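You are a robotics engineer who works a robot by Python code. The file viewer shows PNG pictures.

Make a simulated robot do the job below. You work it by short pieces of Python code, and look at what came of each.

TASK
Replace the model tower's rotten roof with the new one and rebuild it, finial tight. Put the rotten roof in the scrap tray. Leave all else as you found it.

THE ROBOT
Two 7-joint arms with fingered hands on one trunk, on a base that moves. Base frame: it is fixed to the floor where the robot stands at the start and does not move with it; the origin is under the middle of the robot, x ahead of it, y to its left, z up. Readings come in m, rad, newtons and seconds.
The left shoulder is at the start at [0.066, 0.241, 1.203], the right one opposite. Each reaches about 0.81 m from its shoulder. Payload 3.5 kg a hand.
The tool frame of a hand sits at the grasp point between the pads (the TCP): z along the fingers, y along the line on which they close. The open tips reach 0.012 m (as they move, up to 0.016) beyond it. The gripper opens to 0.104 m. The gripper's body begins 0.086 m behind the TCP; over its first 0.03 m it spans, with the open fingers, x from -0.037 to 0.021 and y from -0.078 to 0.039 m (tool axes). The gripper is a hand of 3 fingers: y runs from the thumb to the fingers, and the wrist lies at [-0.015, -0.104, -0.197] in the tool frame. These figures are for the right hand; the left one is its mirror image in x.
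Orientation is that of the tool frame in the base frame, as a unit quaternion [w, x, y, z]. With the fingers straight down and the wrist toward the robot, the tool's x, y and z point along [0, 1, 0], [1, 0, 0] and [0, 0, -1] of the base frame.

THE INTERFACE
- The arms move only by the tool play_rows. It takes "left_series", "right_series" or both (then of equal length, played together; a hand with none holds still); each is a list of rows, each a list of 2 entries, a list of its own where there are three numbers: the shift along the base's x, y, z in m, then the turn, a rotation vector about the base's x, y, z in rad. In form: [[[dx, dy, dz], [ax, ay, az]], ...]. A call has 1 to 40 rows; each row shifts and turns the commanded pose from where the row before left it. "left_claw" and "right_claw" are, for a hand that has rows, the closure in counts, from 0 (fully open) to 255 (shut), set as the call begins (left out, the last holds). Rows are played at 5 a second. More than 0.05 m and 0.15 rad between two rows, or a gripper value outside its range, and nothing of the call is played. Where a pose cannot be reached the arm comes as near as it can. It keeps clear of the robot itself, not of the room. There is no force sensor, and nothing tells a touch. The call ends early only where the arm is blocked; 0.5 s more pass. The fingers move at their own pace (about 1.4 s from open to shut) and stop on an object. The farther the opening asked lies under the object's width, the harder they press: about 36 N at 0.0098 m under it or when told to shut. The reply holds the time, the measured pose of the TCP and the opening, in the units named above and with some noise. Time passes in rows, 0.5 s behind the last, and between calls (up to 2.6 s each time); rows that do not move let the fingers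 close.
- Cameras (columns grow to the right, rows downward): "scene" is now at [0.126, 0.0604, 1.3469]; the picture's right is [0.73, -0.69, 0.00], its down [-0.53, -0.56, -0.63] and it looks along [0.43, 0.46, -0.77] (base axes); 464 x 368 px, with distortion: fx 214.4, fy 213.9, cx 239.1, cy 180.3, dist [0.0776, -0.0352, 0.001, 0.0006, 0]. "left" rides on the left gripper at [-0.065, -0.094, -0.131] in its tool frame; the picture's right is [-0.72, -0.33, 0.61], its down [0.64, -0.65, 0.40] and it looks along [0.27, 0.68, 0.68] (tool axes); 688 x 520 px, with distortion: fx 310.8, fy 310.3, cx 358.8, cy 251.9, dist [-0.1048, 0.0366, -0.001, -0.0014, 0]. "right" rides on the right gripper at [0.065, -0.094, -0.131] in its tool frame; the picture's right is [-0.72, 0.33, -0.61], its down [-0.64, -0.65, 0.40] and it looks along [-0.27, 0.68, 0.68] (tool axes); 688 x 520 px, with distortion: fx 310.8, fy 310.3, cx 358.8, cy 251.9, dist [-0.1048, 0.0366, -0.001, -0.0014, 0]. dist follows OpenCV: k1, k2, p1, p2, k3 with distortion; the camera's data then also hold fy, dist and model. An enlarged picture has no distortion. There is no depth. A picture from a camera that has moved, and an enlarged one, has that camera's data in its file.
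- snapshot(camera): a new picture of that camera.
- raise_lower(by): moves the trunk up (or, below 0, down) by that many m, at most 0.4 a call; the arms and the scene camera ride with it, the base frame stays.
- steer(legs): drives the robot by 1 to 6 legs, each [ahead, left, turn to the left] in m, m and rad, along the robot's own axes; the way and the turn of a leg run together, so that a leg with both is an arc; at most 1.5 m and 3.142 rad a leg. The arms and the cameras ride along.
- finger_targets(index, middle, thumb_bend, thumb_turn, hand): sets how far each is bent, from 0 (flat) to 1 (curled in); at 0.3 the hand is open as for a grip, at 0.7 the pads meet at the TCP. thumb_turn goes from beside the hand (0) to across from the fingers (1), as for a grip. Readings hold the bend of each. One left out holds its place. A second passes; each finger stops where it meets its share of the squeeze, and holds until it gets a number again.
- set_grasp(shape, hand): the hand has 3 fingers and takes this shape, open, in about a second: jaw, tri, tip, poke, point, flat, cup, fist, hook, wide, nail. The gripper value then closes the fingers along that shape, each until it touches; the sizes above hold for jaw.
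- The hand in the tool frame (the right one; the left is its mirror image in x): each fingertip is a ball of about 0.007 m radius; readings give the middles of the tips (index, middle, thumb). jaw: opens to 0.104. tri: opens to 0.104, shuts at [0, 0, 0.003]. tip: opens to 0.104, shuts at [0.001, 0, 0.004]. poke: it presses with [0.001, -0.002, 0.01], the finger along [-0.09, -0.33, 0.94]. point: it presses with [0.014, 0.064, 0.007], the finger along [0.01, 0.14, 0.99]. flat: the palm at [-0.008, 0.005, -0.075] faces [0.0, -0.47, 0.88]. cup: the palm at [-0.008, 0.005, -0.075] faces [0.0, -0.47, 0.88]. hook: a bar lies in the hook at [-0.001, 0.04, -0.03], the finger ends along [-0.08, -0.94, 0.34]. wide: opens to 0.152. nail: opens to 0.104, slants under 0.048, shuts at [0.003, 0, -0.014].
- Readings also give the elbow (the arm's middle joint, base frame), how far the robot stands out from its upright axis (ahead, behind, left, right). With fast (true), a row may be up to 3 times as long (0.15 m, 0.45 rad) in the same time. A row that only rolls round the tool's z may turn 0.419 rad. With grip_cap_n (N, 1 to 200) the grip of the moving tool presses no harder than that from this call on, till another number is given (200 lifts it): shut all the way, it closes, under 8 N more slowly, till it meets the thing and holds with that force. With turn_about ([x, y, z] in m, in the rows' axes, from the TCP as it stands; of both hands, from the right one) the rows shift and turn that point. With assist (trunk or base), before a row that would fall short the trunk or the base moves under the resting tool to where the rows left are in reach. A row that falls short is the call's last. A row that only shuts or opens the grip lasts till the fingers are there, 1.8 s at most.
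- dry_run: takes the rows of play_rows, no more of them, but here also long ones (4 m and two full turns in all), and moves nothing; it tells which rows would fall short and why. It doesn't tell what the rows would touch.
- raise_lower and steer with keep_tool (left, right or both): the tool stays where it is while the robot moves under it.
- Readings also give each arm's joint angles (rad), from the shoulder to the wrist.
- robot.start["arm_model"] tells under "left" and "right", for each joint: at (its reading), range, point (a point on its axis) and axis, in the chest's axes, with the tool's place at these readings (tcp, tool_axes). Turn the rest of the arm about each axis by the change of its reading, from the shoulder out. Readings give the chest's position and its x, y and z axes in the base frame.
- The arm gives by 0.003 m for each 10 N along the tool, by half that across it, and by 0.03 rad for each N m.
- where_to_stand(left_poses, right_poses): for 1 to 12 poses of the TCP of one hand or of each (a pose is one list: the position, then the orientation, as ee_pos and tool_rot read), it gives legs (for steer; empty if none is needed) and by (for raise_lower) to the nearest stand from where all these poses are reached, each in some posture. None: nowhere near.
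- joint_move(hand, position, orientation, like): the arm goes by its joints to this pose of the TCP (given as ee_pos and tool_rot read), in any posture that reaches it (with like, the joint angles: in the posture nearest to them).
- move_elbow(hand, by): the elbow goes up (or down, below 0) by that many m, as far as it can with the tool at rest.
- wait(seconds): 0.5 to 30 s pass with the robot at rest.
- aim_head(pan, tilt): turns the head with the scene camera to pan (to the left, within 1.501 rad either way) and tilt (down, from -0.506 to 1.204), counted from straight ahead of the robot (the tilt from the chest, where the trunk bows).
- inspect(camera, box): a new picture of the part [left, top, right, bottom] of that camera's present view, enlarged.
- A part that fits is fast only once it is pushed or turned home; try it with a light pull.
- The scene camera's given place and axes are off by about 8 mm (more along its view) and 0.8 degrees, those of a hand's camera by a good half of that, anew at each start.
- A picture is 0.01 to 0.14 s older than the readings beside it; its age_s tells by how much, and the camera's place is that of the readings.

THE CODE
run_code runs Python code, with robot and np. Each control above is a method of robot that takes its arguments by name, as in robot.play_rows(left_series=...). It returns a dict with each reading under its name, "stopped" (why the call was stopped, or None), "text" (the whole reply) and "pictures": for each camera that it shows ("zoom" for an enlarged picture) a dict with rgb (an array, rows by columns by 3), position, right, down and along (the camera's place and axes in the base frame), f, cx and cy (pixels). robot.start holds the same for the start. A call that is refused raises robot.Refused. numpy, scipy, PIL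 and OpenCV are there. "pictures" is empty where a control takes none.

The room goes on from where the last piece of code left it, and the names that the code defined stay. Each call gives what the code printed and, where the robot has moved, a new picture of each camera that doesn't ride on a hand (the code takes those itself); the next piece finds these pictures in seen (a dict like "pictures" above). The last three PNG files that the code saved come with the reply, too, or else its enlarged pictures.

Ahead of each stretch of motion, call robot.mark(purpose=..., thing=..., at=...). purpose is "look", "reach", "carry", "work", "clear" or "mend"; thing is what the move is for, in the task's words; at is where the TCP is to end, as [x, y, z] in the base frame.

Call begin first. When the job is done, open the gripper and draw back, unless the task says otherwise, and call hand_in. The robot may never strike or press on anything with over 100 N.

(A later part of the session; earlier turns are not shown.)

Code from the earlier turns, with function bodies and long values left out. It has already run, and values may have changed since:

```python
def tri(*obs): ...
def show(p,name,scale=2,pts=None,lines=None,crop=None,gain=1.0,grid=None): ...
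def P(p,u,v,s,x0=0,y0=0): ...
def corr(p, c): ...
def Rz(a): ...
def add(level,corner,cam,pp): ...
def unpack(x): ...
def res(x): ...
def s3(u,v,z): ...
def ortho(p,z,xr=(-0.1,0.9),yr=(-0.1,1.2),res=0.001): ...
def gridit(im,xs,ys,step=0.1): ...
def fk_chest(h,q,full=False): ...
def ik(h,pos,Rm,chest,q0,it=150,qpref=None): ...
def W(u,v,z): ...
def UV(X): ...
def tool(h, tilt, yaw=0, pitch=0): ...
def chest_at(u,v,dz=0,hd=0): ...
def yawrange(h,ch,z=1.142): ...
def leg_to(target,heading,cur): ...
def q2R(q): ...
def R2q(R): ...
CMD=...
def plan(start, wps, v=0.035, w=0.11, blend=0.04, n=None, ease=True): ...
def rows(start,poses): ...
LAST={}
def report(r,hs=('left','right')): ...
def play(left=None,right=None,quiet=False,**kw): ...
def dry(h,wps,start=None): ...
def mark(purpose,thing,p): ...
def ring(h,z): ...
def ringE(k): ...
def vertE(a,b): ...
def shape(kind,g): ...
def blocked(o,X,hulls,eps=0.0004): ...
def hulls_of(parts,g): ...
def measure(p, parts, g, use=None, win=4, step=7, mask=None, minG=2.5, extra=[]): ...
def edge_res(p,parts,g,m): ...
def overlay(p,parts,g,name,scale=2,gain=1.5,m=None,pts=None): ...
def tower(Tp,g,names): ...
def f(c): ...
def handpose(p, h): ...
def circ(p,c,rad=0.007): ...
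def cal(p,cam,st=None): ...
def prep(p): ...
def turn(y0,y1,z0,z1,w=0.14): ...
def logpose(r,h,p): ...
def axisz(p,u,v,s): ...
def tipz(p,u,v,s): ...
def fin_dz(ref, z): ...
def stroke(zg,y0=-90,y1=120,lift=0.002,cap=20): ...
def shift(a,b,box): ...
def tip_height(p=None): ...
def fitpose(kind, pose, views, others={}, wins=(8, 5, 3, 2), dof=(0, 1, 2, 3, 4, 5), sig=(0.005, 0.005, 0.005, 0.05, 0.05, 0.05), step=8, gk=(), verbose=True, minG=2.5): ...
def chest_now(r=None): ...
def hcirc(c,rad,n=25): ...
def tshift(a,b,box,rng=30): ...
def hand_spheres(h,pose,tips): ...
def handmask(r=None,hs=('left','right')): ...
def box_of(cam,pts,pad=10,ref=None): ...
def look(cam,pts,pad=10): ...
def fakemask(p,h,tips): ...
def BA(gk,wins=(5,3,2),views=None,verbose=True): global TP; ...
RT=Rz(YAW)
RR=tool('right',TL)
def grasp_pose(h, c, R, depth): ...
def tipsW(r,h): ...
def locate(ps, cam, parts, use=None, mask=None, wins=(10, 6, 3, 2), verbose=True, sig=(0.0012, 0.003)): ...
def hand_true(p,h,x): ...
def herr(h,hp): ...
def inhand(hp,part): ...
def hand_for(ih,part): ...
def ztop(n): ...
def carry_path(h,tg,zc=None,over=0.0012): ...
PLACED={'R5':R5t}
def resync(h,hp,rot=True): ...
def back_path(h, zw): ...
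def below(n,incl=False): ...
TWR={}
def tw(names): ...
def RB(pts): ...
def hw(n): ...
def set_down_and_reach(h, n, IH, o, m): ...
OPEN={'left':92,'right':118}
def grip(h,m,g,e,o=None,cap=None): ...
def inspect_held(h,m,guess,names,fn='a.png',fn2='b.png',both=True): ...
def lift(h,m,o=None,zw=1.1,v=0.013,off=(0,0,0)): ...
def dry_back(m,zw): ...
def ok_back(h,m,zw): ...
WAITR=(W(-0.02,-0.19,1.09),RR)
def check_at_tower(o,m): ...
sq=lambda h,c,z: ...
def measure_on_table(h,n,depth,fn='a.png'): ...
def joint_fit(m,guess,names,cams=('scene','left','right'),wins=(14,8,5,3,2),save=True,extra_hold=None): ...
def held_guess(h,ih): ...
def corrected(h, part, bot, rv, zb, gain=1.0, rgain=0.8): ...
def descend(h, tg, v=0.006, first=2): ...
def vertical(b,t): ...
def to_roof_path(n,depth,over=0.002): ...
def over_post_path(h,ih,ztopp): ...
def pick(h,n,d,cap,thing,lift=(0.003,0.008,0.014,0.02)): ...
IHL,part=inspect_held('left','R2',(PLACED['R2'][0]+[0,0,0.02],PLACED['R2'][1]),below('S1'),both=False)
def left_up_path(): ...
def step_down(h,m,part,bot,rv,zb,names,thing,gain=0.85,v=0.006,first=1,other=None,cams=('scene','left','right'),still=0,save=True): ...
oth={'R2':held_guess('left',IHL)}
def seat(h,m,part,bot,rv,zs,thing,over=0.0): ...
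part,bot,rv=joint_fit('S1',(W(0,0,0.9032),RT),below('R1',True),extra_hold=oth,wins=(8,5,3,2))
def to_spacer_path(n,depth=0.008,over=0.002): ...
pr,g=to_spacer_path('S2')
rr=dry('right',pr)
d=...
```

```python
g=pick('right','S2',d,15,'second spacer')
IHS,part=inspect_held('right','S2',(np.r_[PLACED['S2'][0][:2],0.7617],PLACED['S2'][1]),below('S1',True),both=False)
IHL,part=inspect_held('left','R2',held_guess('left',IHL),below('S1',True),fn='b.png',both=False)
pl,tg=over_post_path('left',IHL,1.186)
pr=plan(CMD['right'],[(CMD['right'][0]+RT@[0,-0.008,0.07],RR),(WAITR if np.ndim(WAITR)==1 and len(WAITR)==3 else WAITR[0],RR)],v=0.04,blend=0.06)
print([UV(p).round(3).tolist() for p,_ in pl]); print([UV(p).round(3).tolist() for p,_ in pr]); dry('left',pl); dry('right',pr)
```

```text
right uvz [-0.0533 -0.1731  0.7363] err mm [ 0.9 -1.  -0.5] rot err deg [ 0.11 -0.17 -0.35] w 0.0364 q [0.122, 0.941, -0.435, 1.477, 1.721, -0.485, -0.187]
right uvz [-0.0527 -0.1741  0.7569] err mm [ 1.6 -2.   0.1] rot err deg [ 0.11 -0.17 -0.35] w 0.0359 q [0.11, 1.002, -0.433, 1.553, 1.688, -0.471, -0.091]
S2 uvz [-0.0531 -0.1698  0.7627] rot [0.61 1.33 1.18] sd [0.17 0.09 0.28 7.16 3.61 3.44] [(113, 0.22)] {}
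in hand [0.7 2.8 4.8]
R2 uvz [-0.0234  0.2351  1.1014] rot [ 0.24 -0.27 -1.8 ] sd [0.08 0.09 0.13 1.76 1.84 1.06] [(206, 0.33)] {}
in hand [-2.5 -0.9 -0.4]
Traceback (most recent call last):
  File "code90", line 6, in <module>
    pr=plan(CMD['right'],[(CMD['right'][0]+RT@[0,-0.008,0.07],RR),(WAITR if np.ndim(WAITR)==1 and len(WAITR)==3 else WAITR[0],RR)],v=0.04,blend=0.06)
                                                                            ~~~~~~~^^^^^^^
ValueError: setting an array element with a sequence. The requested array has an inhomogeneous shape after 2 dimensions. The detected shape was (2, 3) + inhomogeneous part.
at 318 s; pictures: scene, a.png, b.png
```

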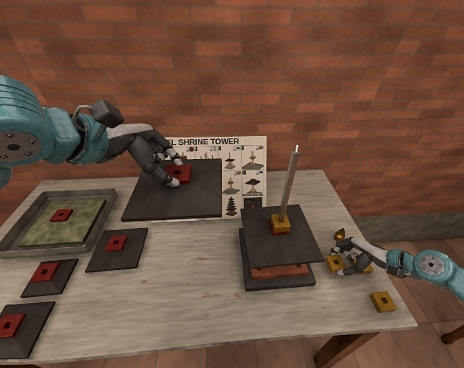

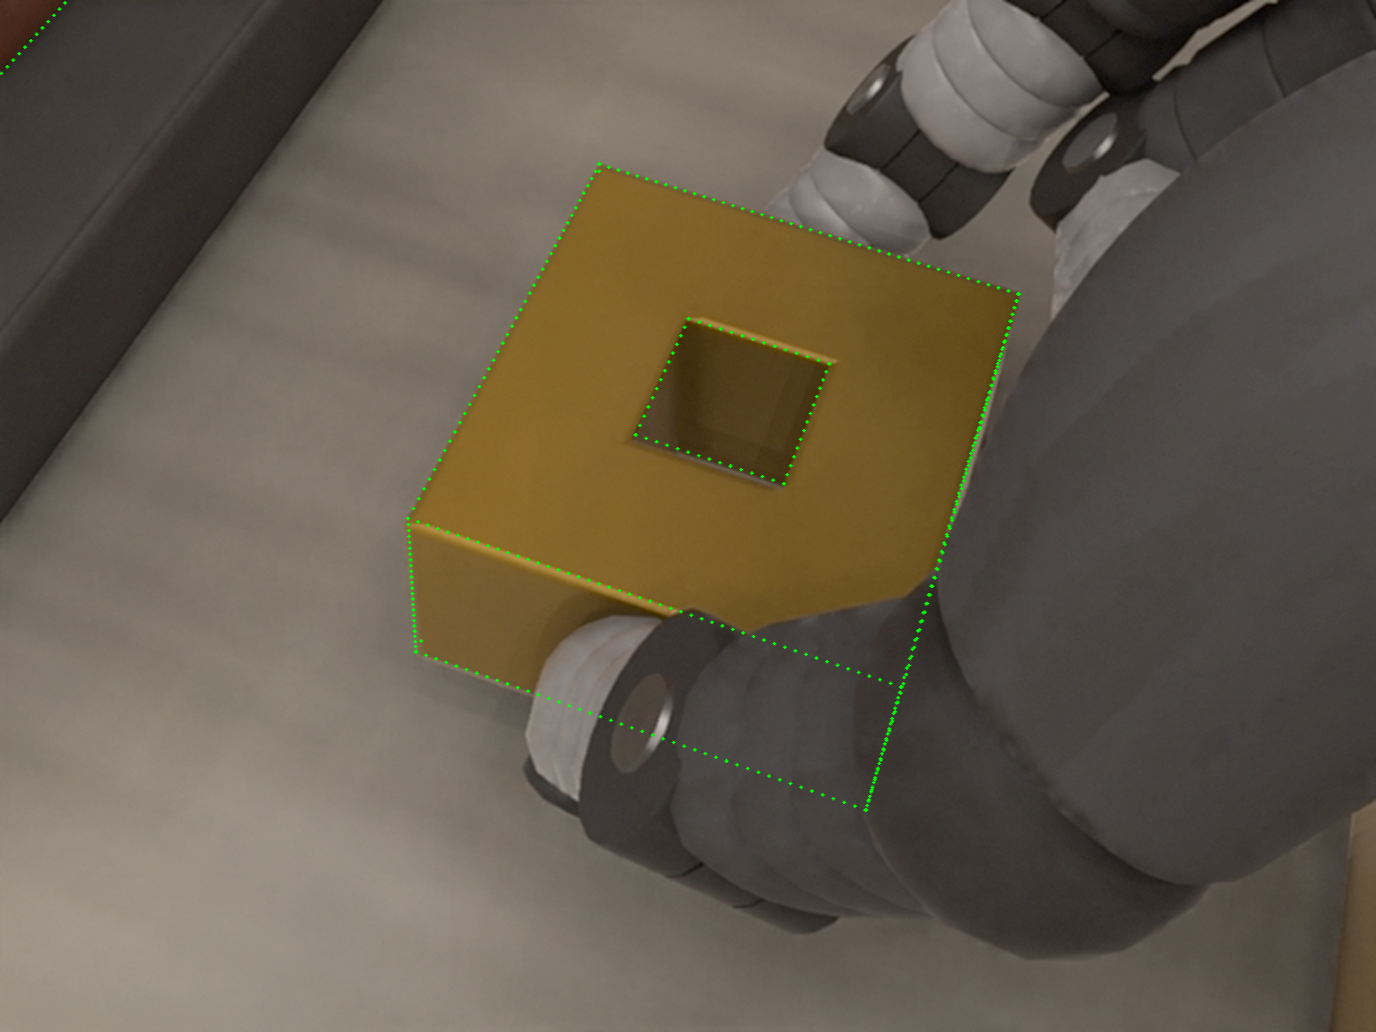

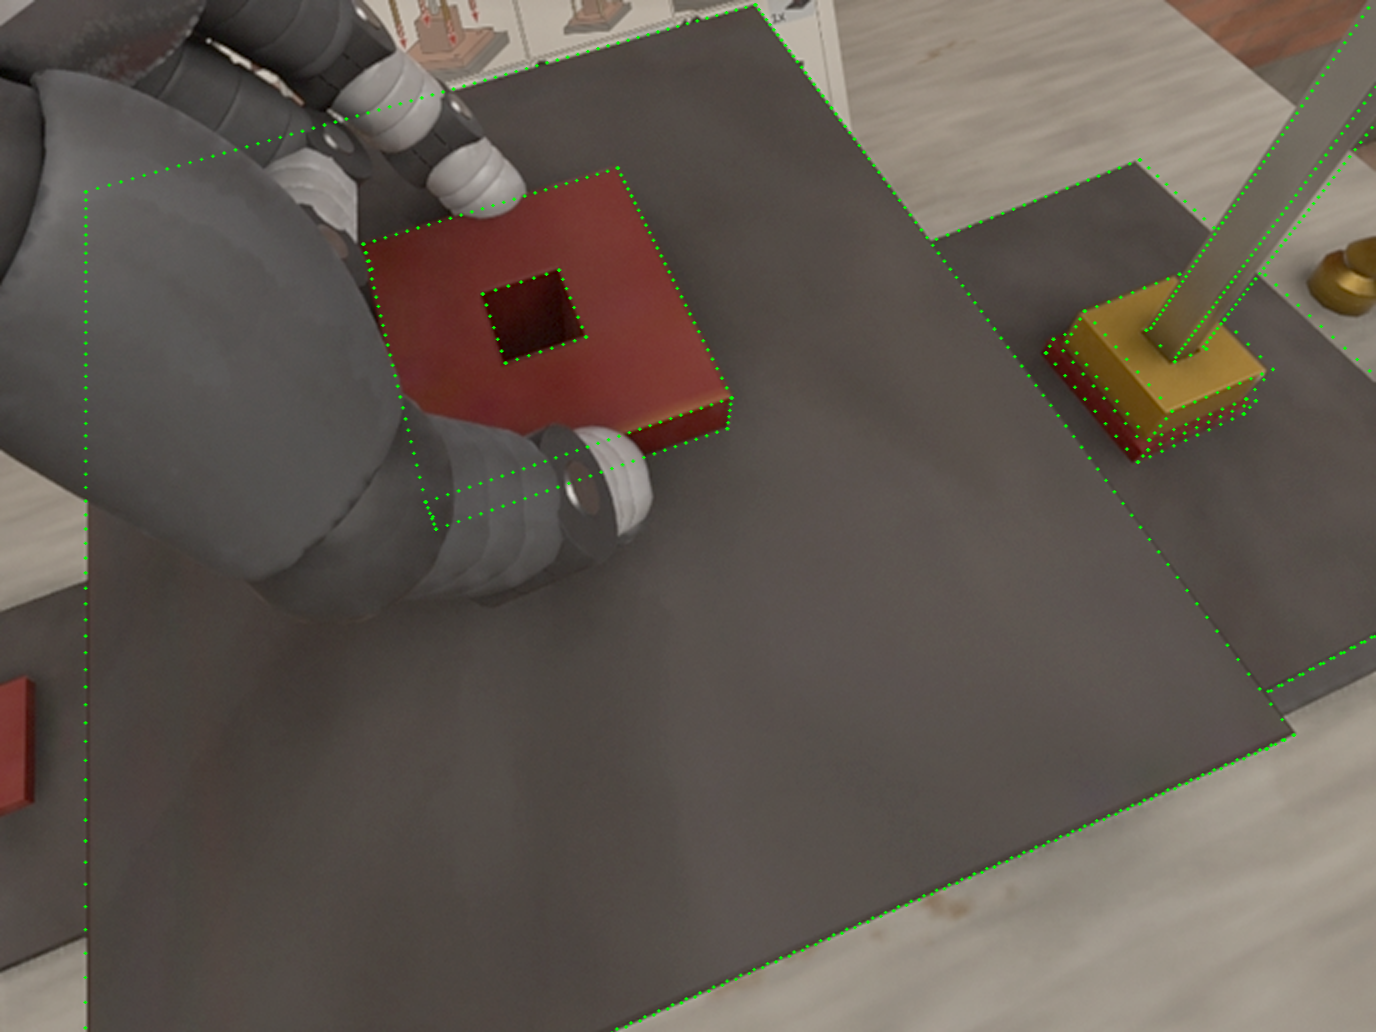

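```python
def right_up_path():
    return plan(CMD['right'],[(CMD['right'][0]+RT@[0,-0.008,0.07],RR),WAITR],v=0.04,blend=0.06)
pr=right_up_path()
print([UV(p).round(3).tolist() for p,_ in pl]); print([UV(p).round(3).tolist() for p,_ in pr]); a=dry('left',pl); b=dry('right',pr)
if a['text'].startswith('every') and b['text'].startswith('every'):
    mark('carry','second roof',tg[0]); r=play(left=pl+[pl[-1]],right=pr)
    oth={'S2':held_guess('right',IHS)}
    part,bot,rv=joint_fit('R2',held_guess('left',IHL),below('S1',True),extra_hold=oth)
```

```text
[[-0.019, 0.229, 1.106], [-0.018, 0.216, 1.121], [-0.017, 0.198, 1.141], [-0.015, 0.179, 1.162], [-0.013, 0.16, 1.179], [-0.011, 0.137, 1.19], [-0.008, 0.111, 1.192], [-0.006, 0.084, 1.191], [-0.003, 0.056, 1.189], [-0.0, 0.029, 1.188], [0.002, 0.009, 1.187], [0.002, 0.001, 1.186]]
[[-0.054, -0.173, 0.768], [-0.054, -0.176, 0.794], [-0.053, -0.18, 0.831], [-0.049, -0.182, 0.868], [-0.044, -0.183, 0.905], [-0.039, -0.184, 0.942], [-0.034, -0.186, 0.979], [-0.03, -0.187, 1.016], [-0.025, -0.189, 1.053], [-0.021, -0.19, 1.079], [-0.02, -0.19, 1.09]]
every row is in reach
left fingertips at the last pose, as now bent (base frame): [[0.423, 0.39, 1.185], [0.384, 0.421, 1.231], [0.369, 0.372, 1.185]]
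every row is in reach
right fingertips at the last pose, as now bent (base frame): [[0.457, 0.204, 1.088], [0.445, 0.156, 1.133], [0.409, 0.188, 1.088]]
left uvz [0.0026 0.0007 1.1887] err mm [ 0.1 -0.3  2.4] rot err deg [-0.07 -0.2   0.06] w 0.0389 q [1.634, -0.023, -1.037, 1.593, 0.841, -1.532, 1.649]
right uvz [-0.0201 -0.191   1.0891] err mm [-0.1 -1.  -0.9] rot err deg [ 0.11 -0.17 -0.35] w 0.0359 q [0.508, 1.419, -0.148, 1.897, 1.765, -1.012, 0.534]
R2 top [-0.0011 -0.0014  1.188 ] hole bottom [-0.0017 -0.0019  1.148 ] rot [-0.64  0.96  1.37] sd [0.12 0.11 0.13 0.95 0.7  0.91]
  fit [('scene', 279, 0.29), ('scene', 365, 0.16), ('left', 195, 0.3), ('left', 61, 0.2), ('right', 263, 0.22), ('right', 443, 0.18)] {'scene': [-0.2, -0.0, -0.5], 'left': [0.7, 0.6, 0.6], 'right': [0.9, 0.0, -0.5]}
at 321 s; pictures: scene, a.png, b.png, c.png
```

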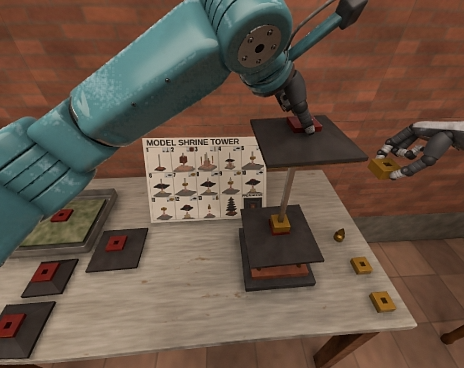

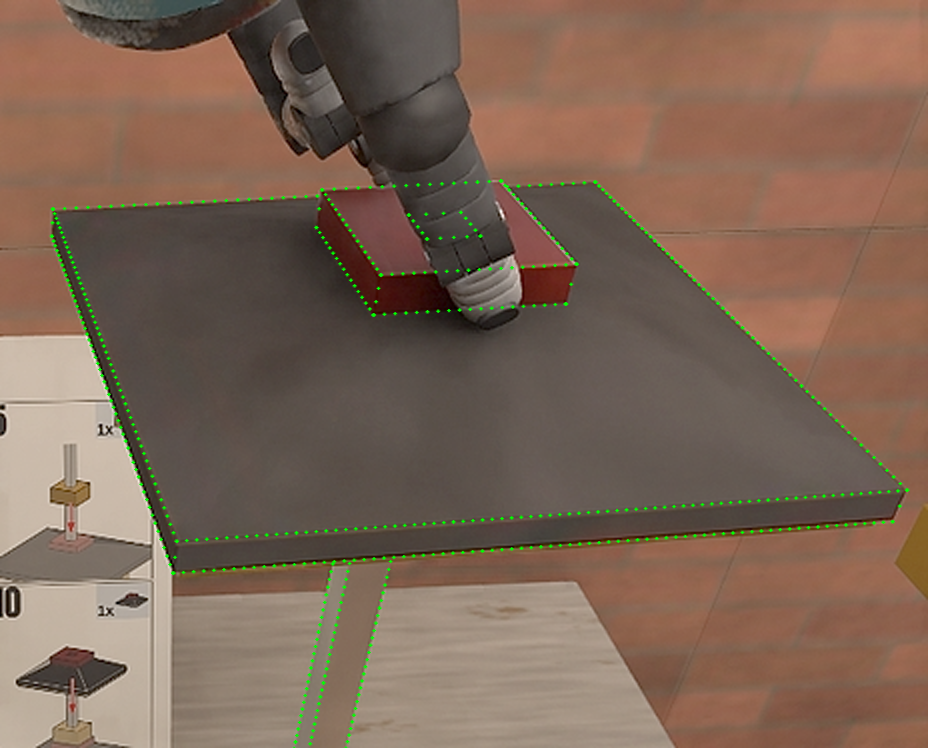

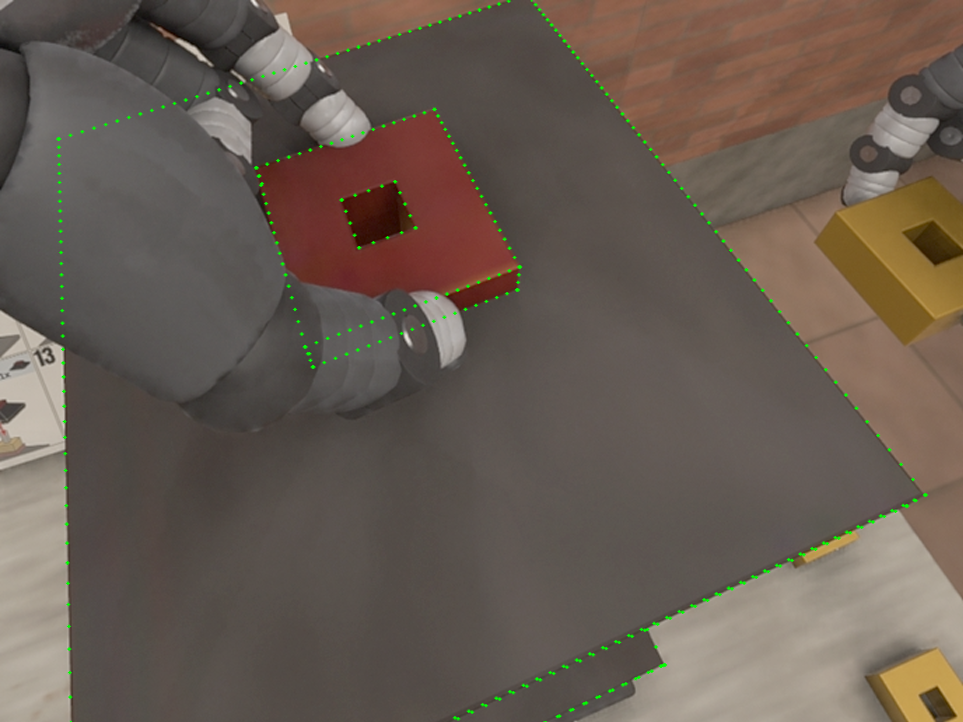

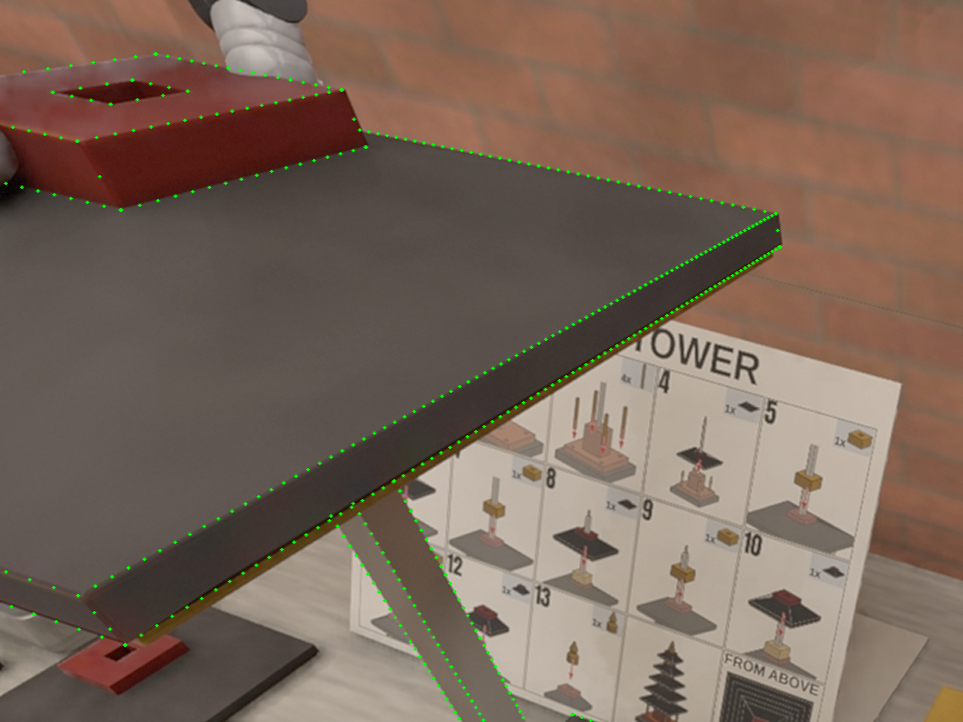

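```python
part,bot,rv=step_down('left','R2',part,bot,rv,1.127,below('S1',True),'second roof',gain=0.7,other=oth)
```

```text
left uvz [0.0032 0.0012 1.1665] err mm [-0.1 -0.7  1.1] rot err deg [-0.06  0.02  0.17] w 0.0389 q [1.588, -0.003, -1.063, 1.625, 0.81, -1.503, 1.641]
R2 top [-0.0007 -0.0009  1.1666] hole bottom [-0.001  -0.001   1.1266] rot [-0.08  0.33  0.37] sd [0.12 0.11 0.13 0.98 0.7  0.88]
  fit [('scene', 280, 0.24), ('scene', 371, 0.16), ('left', 193, 0.32), ('left', 65, 0.16), ('right', 308, 0.22), ('right', 446, 0.21)] {'scene': [-0.1, -0.3, -0.4], 'left': [-0.1, 1.1, 0.9], 'right': [0.9, 0.3, -0.5]}
at 323 s; pictures: scene, a.png, b.png, c.png
```

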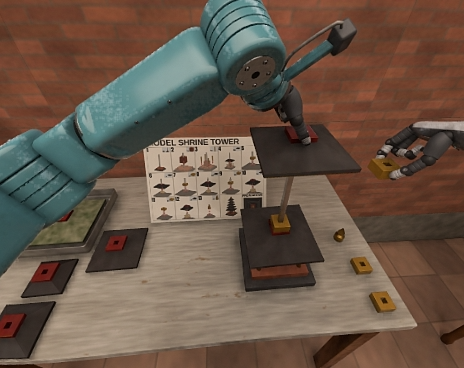

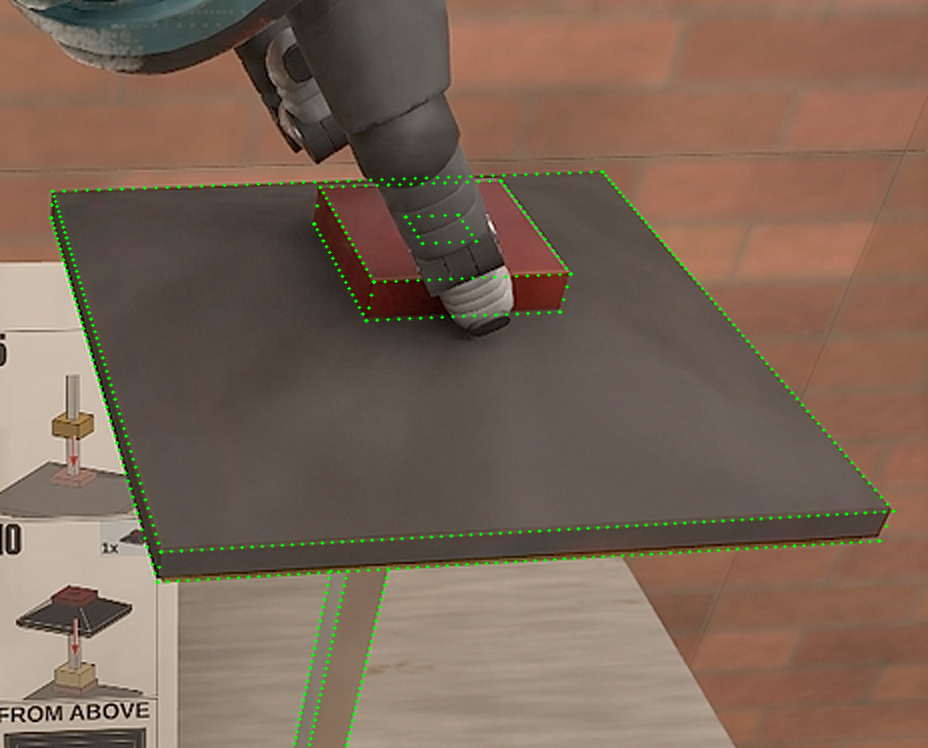

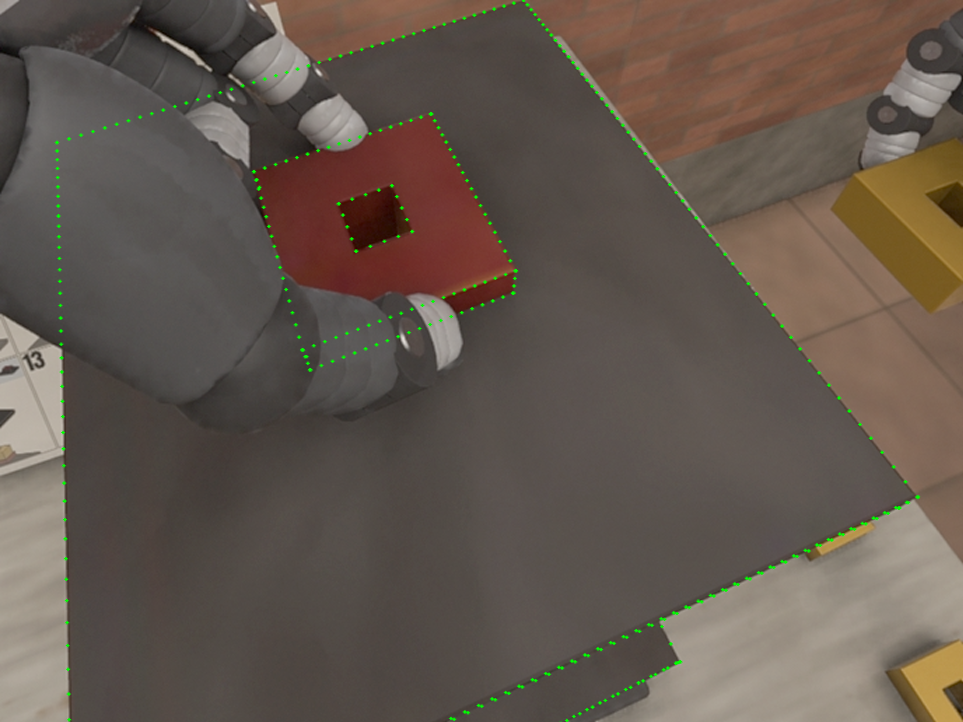

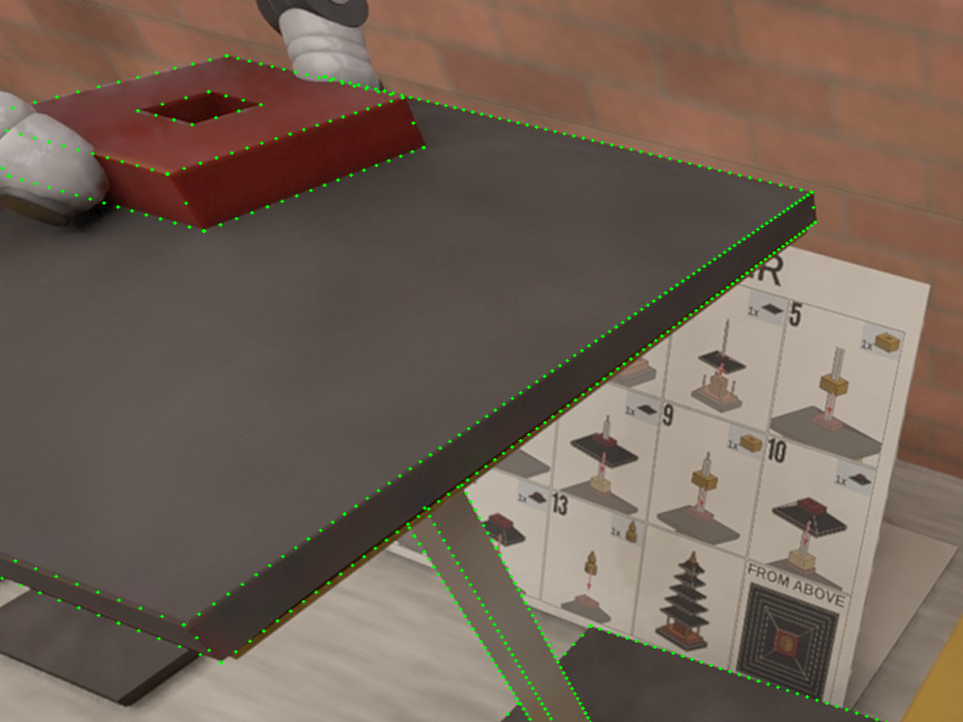

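```python
part,bot,rv=step_down('left','R2',part,bot,rv,1.108,below('S1',True),'second roof',gain=0.9,v=0.004,other=oth)
print(LAST['r']['left_fingertips'])
```

```text
left uvz [0.0033 0.0025 1.148 ] err mm [-0.7 -0.3  1.2] rot err deg [-0.07  0.1   0.19] w 0.0389 q [1.546, 0.014, -1.086, 1.653, 0.778, -1.478, 1.642]
R2 top [0.     0.0004 1.148 ] hole bottom [-0.0001 -0.0001  1.108 ] rot [-0.65  0.11  0.02] sd [0.12 0.1  0.13 1.05 0.78 0.86]
  fit [('scene', 286, 0.29), ('scene', 367, 0.14), ('left', 197, 0.34), ('left', 73, 0.19), ('right', 361, 0.26), ('right', 466, 0.19)] {'scene': [-0.2, -0.1, -0.4], 'left': [1.0, 0.5, 0.4], 'right': [0.9, 0.1, -0.5]}
[[-0.0003, 0.0253, 0.0039], [0.0076, -0.0018, -0.0581], [0.0, -0.0325, 0.0036]]
at 325 s; pictures: scene, a.png, b.png, c.png
```

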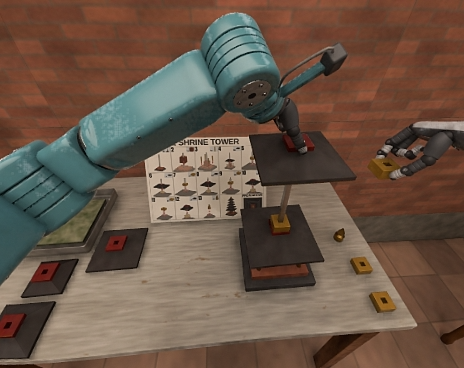

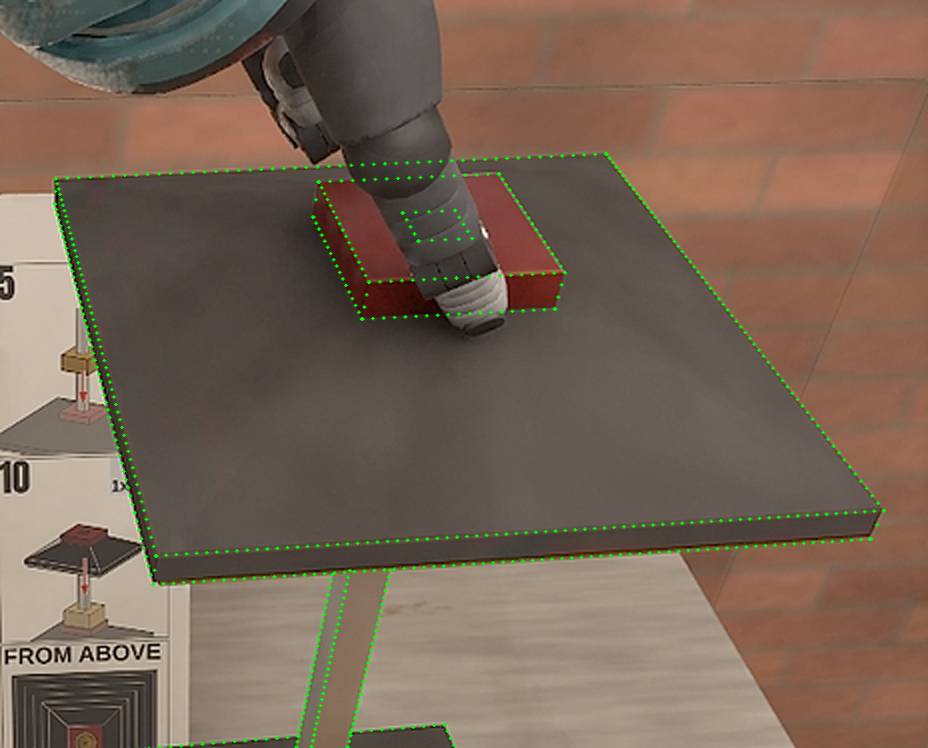

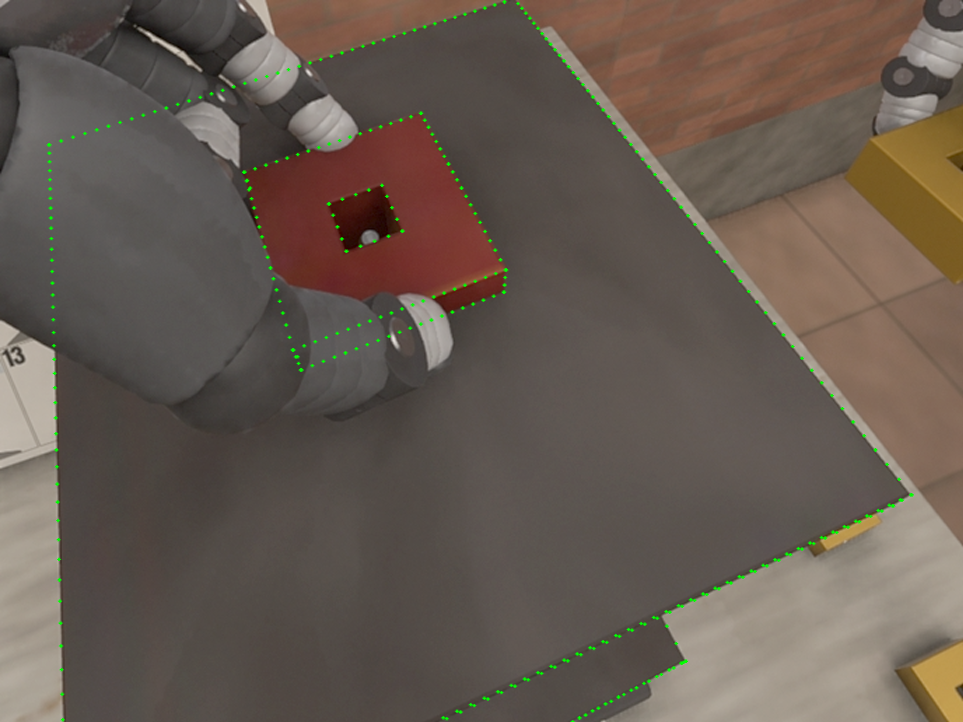

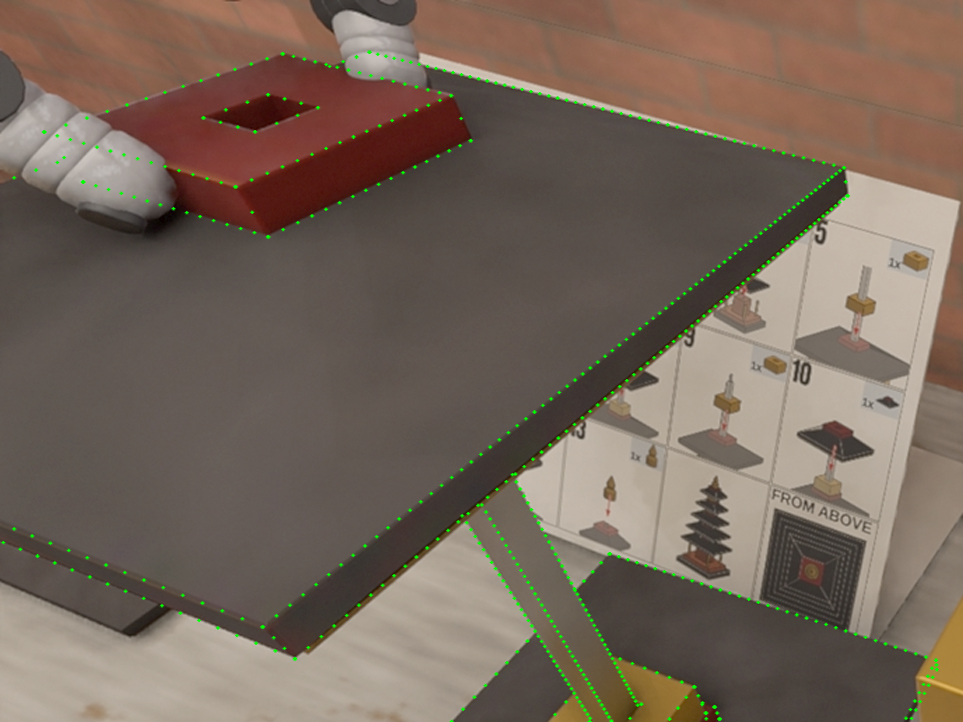

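```python
part,bot,rv=step_down('left','R2',part,bot,rv,0.909,below('S1',True),'second roof',gain=0.5,v=0.014,first=3,other=oth)
print(LAST['r']['left_fingertips'])
```

```text
left uvz [0.0035 0.0032 0.9499] err mm [-0.4  0.8  2. ] rot err deg [-0.09  0.06  0.06] w 0.0389 q [1.204, 0.096, -1.351, 1.642, 0.436, -1.169, 1.733]
R2 top [0.0005 0.0006 0.9503] hole bottom [ 0.0003 -0.0001  0.9103] rot [-1.08  0.25  0.47] sd [0.06 0.06 0.14 1.02 1.07 0.65]
  fit [('scene', 262, 0.33), ('scene', 326, 0.27), ('left', 242, 0.26), ('left', 231, 0.28), ('right', 471, 0.27), ('right', 487, 0.27)] {'scene': [-0.2, -0.1, -0.3], 'left': [0.7, 0.7, -0.7], 'right': [1.1, 0.2, -0.7]}
[[-0.0003, 0.0253, 0.0039], [0.0076, -0.0018, -0.0581], [-0.0011, -0.0321, 0.0031]]
at 329 s; pictures: scene, a.png, b.png, c.png
```

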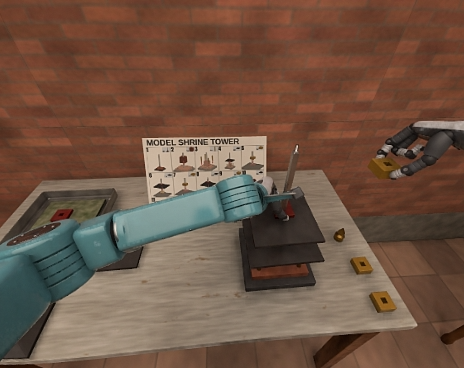

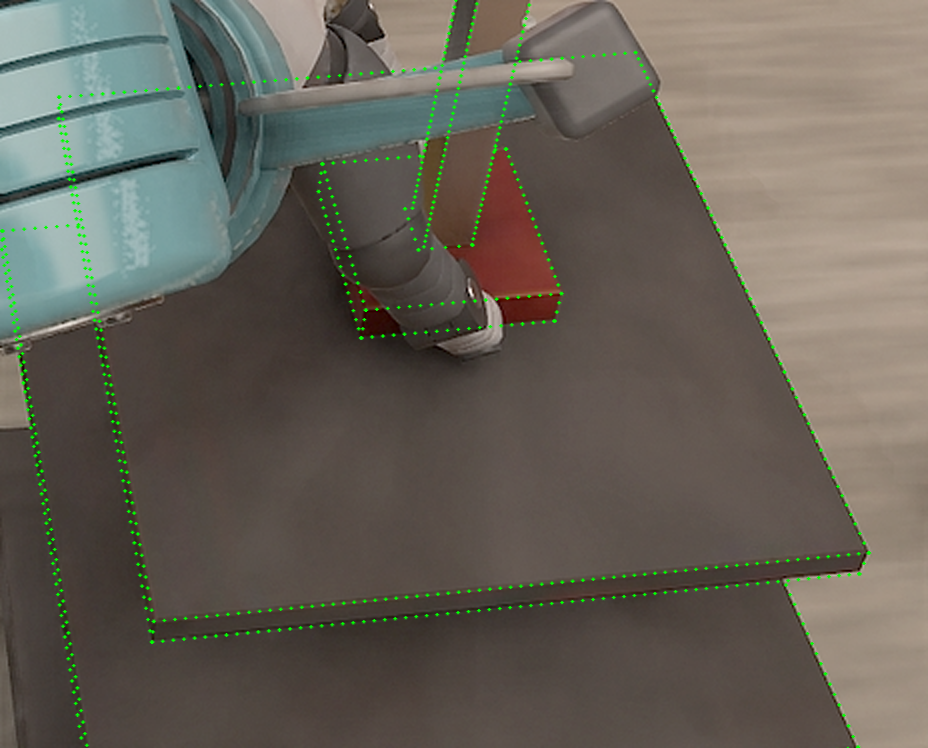

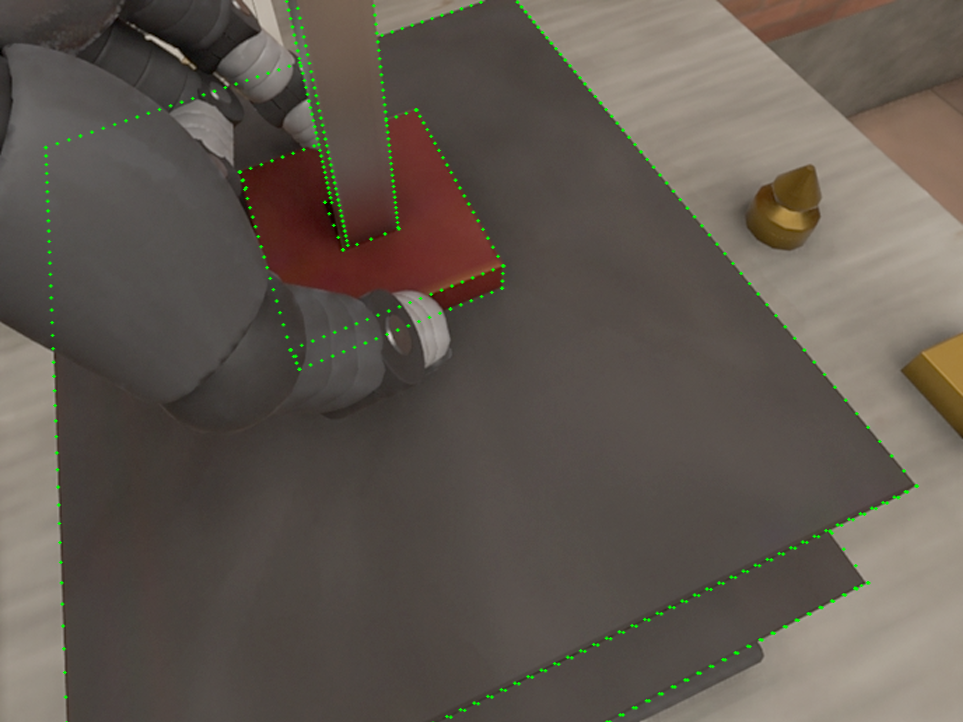

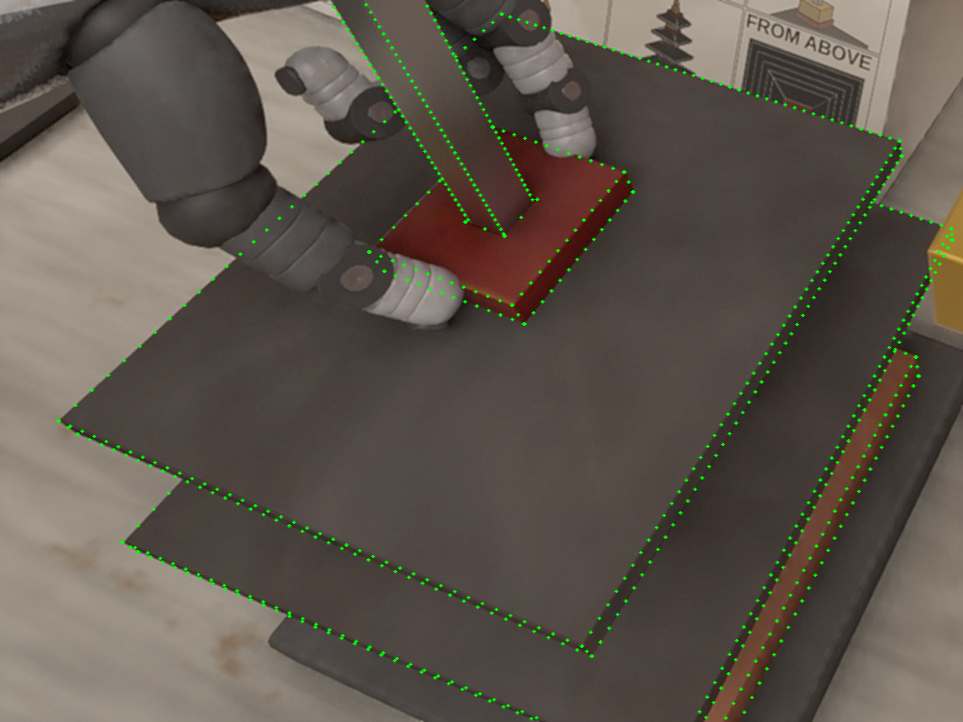

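```python
r=seat('left','R2',part,bot,rv,0.9033,'second roof',0.0)
part,bot,rv=joint_fit('R2',(W(0,0,0.9433),RT),below('S1',True),extra_hold=oth,wins=(8,5,3,2))
print('expected top',ztop('R2'))
```

```text
left uvz [0.0019 0.0016 0.9424] err mm [-1.8 -0.5  1.5] rot err deg [-0.28  0.13  0.29] w 0.0389 q [1.194, 0.089, -1.36, 1.63, 0.422, -1.166, 1.733]
R2 top [-0.0004 -0.0008  0.9433] hole bottom [-0.0003 -0.0008  0.9033] rot [ 0.11 -0.17  0.46] sd [0.06 0.05 0.15 1.1  1.08 0.64]
  fit [('scene', 256, 0.38), ('scene', 314, 0.3), ('left', 258, 0.27), ('left', 247, 0.28), ('right', 489, 0.29), ('right', 507, 0.28)] {'scene': [-0.2, -0.0, -0.3], 'left': [0.5, -0.6, -0.1], 'right': [1.1, 0.2, -0.7]}
expected top 0.9428585869912789
at 331 s; pictures: scene, a.png, b.png, c.png
```

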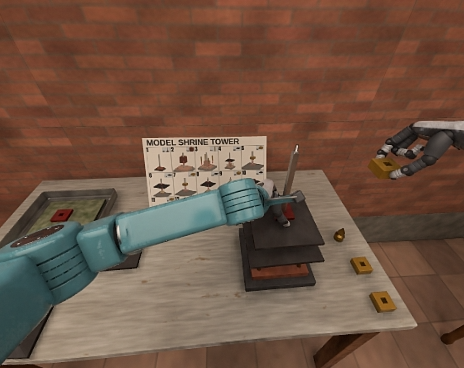

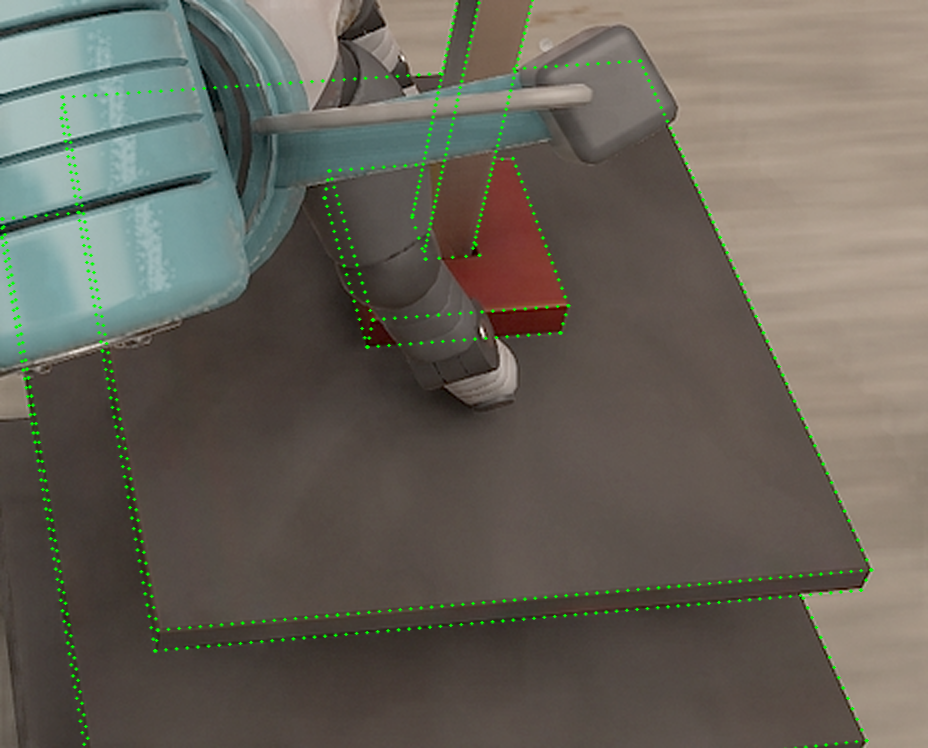

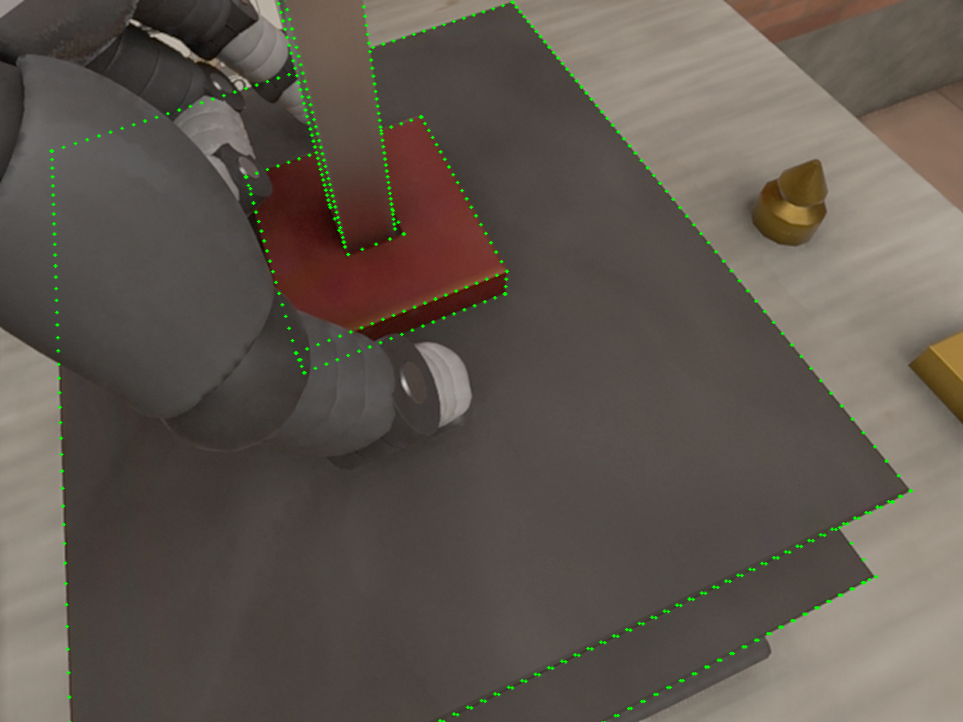

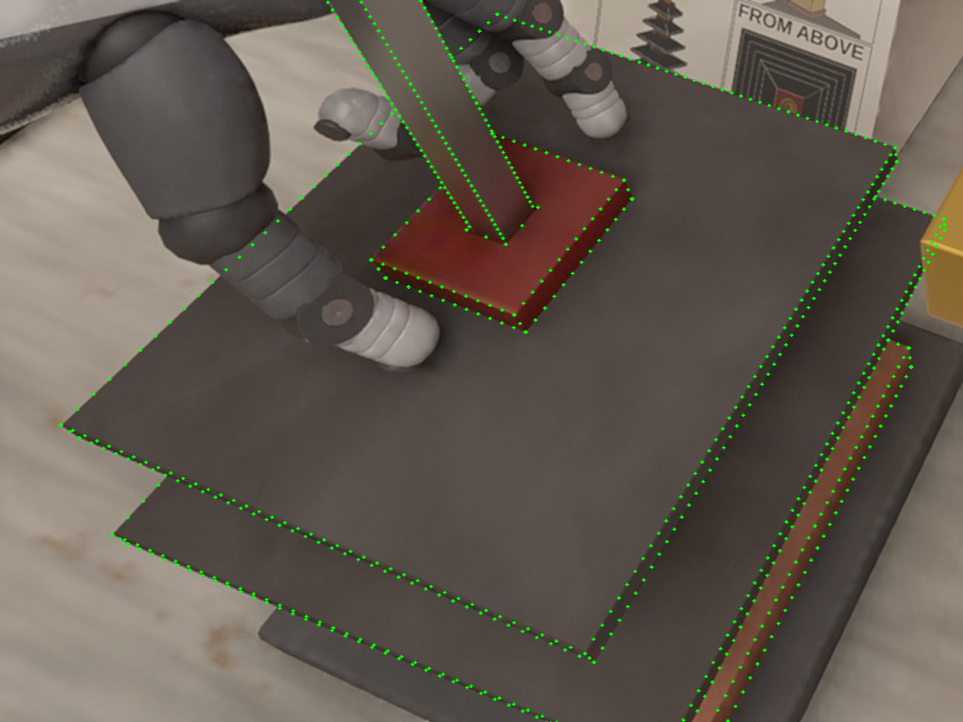

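```python
TWR['R2']=part
IHS,_p=inspect_held('right','S2',held_guess('right',IHS),below('R2',True),fn='b.png',both=False)
pl,g=to_roof_path('R3',0.005)
pr,tg=over_post_path('right',IHS,1.168)
print([UV(p).round(3).tolist() for p,_ in pl]); print([UV(p).round(3).tolist() for p,_ in pr])
a=dry('left',pl); b=dry('right',pr)
if a['text'].startswith('every') and b['text'].startswith('every'):
    mark('reach','third roof (while the second spacer goes over the post)',pl[-1][0])
    r=play(left=pl,right=[CMD['right']]*5+pr)
    d,yaw=measure_on_table('left','R3',0.005)
```

```text
S2 uvz [-0.0209 -0.1872  1.0941] rot [-0.75  0.11 -0.01] sd [0.18 0.1  0.3  6.26 3.44 3.45] [(116, 0.15)] {}
in hand [0.6 3.  4.9]
[[0.003, 0.013, 0.945], [0.002, 0.037, 0.954], [0.003, 0.073, 0.963], [0.008, 0.11, 0.965], [0.014, 0.147, 0.964], [0.021, 0.184, 0.963], [0.028, 0.221, 0.963], [0.034, 0.258, 0.961], [0.04, 0.292, 0.954], [0.046, 0.325, 0.94], [0.05, 0.355, 0.919], [0.055, 0.385, 0.897], [0.059, 0.415, 0.874], [0.063, 0.445, 0.852], [0.068, 0.474, 0.829], [0.07, 0.488, 0.799], [0.07, 0.488, 0.772], [0.07, 0.488, 0.761]]
[[-0.019, -0.184, 1.095], [-0.018, -0.17, 1.108], [-0.016, -0.149, 1.127], [-0.015, -0.129, 1.145], [-0.013, -0.107, 1.159], [-0.01, -0.083, 1.167], [-0.007, -0.057, 1.168], [-0.004, -0.03, 1.165], [-0.002, -0.011, 1.164], [-0.001, -0.003, 1.163]]
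every row is in reach
left fingertips at the last pose, as now bent (base frame): [[0.354, 0.879, 0.759], [0.301, 0.9, 0.797], [0.276, 0.854, 0.76]]
every row is in reach
right fingertips at the last pose, as now bent (base frame): [[0.419, 0.389, 1.161], [0.407, 0.339, 1.206], [0.371, 0.372, 1.161]]
left uvz [0.0703 0.4886 0.76  ] err mm [ 0.3  0.1 -1.2] rot err deg [-0.15  0.04  0.29] w 0.0684 q [0.81, 0.827, -1.018, 0.962, 2.101, -0.56, -0.389]
right uvz [-0.0052 -0.0039  1.1642] err mm [-4.6 -0.9  1.2] rot err deg [ 0.2  -0.01  0.14] w 0.0349 q [1.232, 0.857, -0.56, 2.077, 1.279, -1.452, 1.196]
R3 uvz [0.0713 0.4869 0.7619] rot [ 0.14 -0.04 -0.44] sd [0.06 0.09 0.12 1.95 1.73 0.85] [(239, 0.12)] {}
shift needed [ 0.49  0.46 -0.45] yaw -0.44
at 335 s; pictures: scene, b.png, a.png
```

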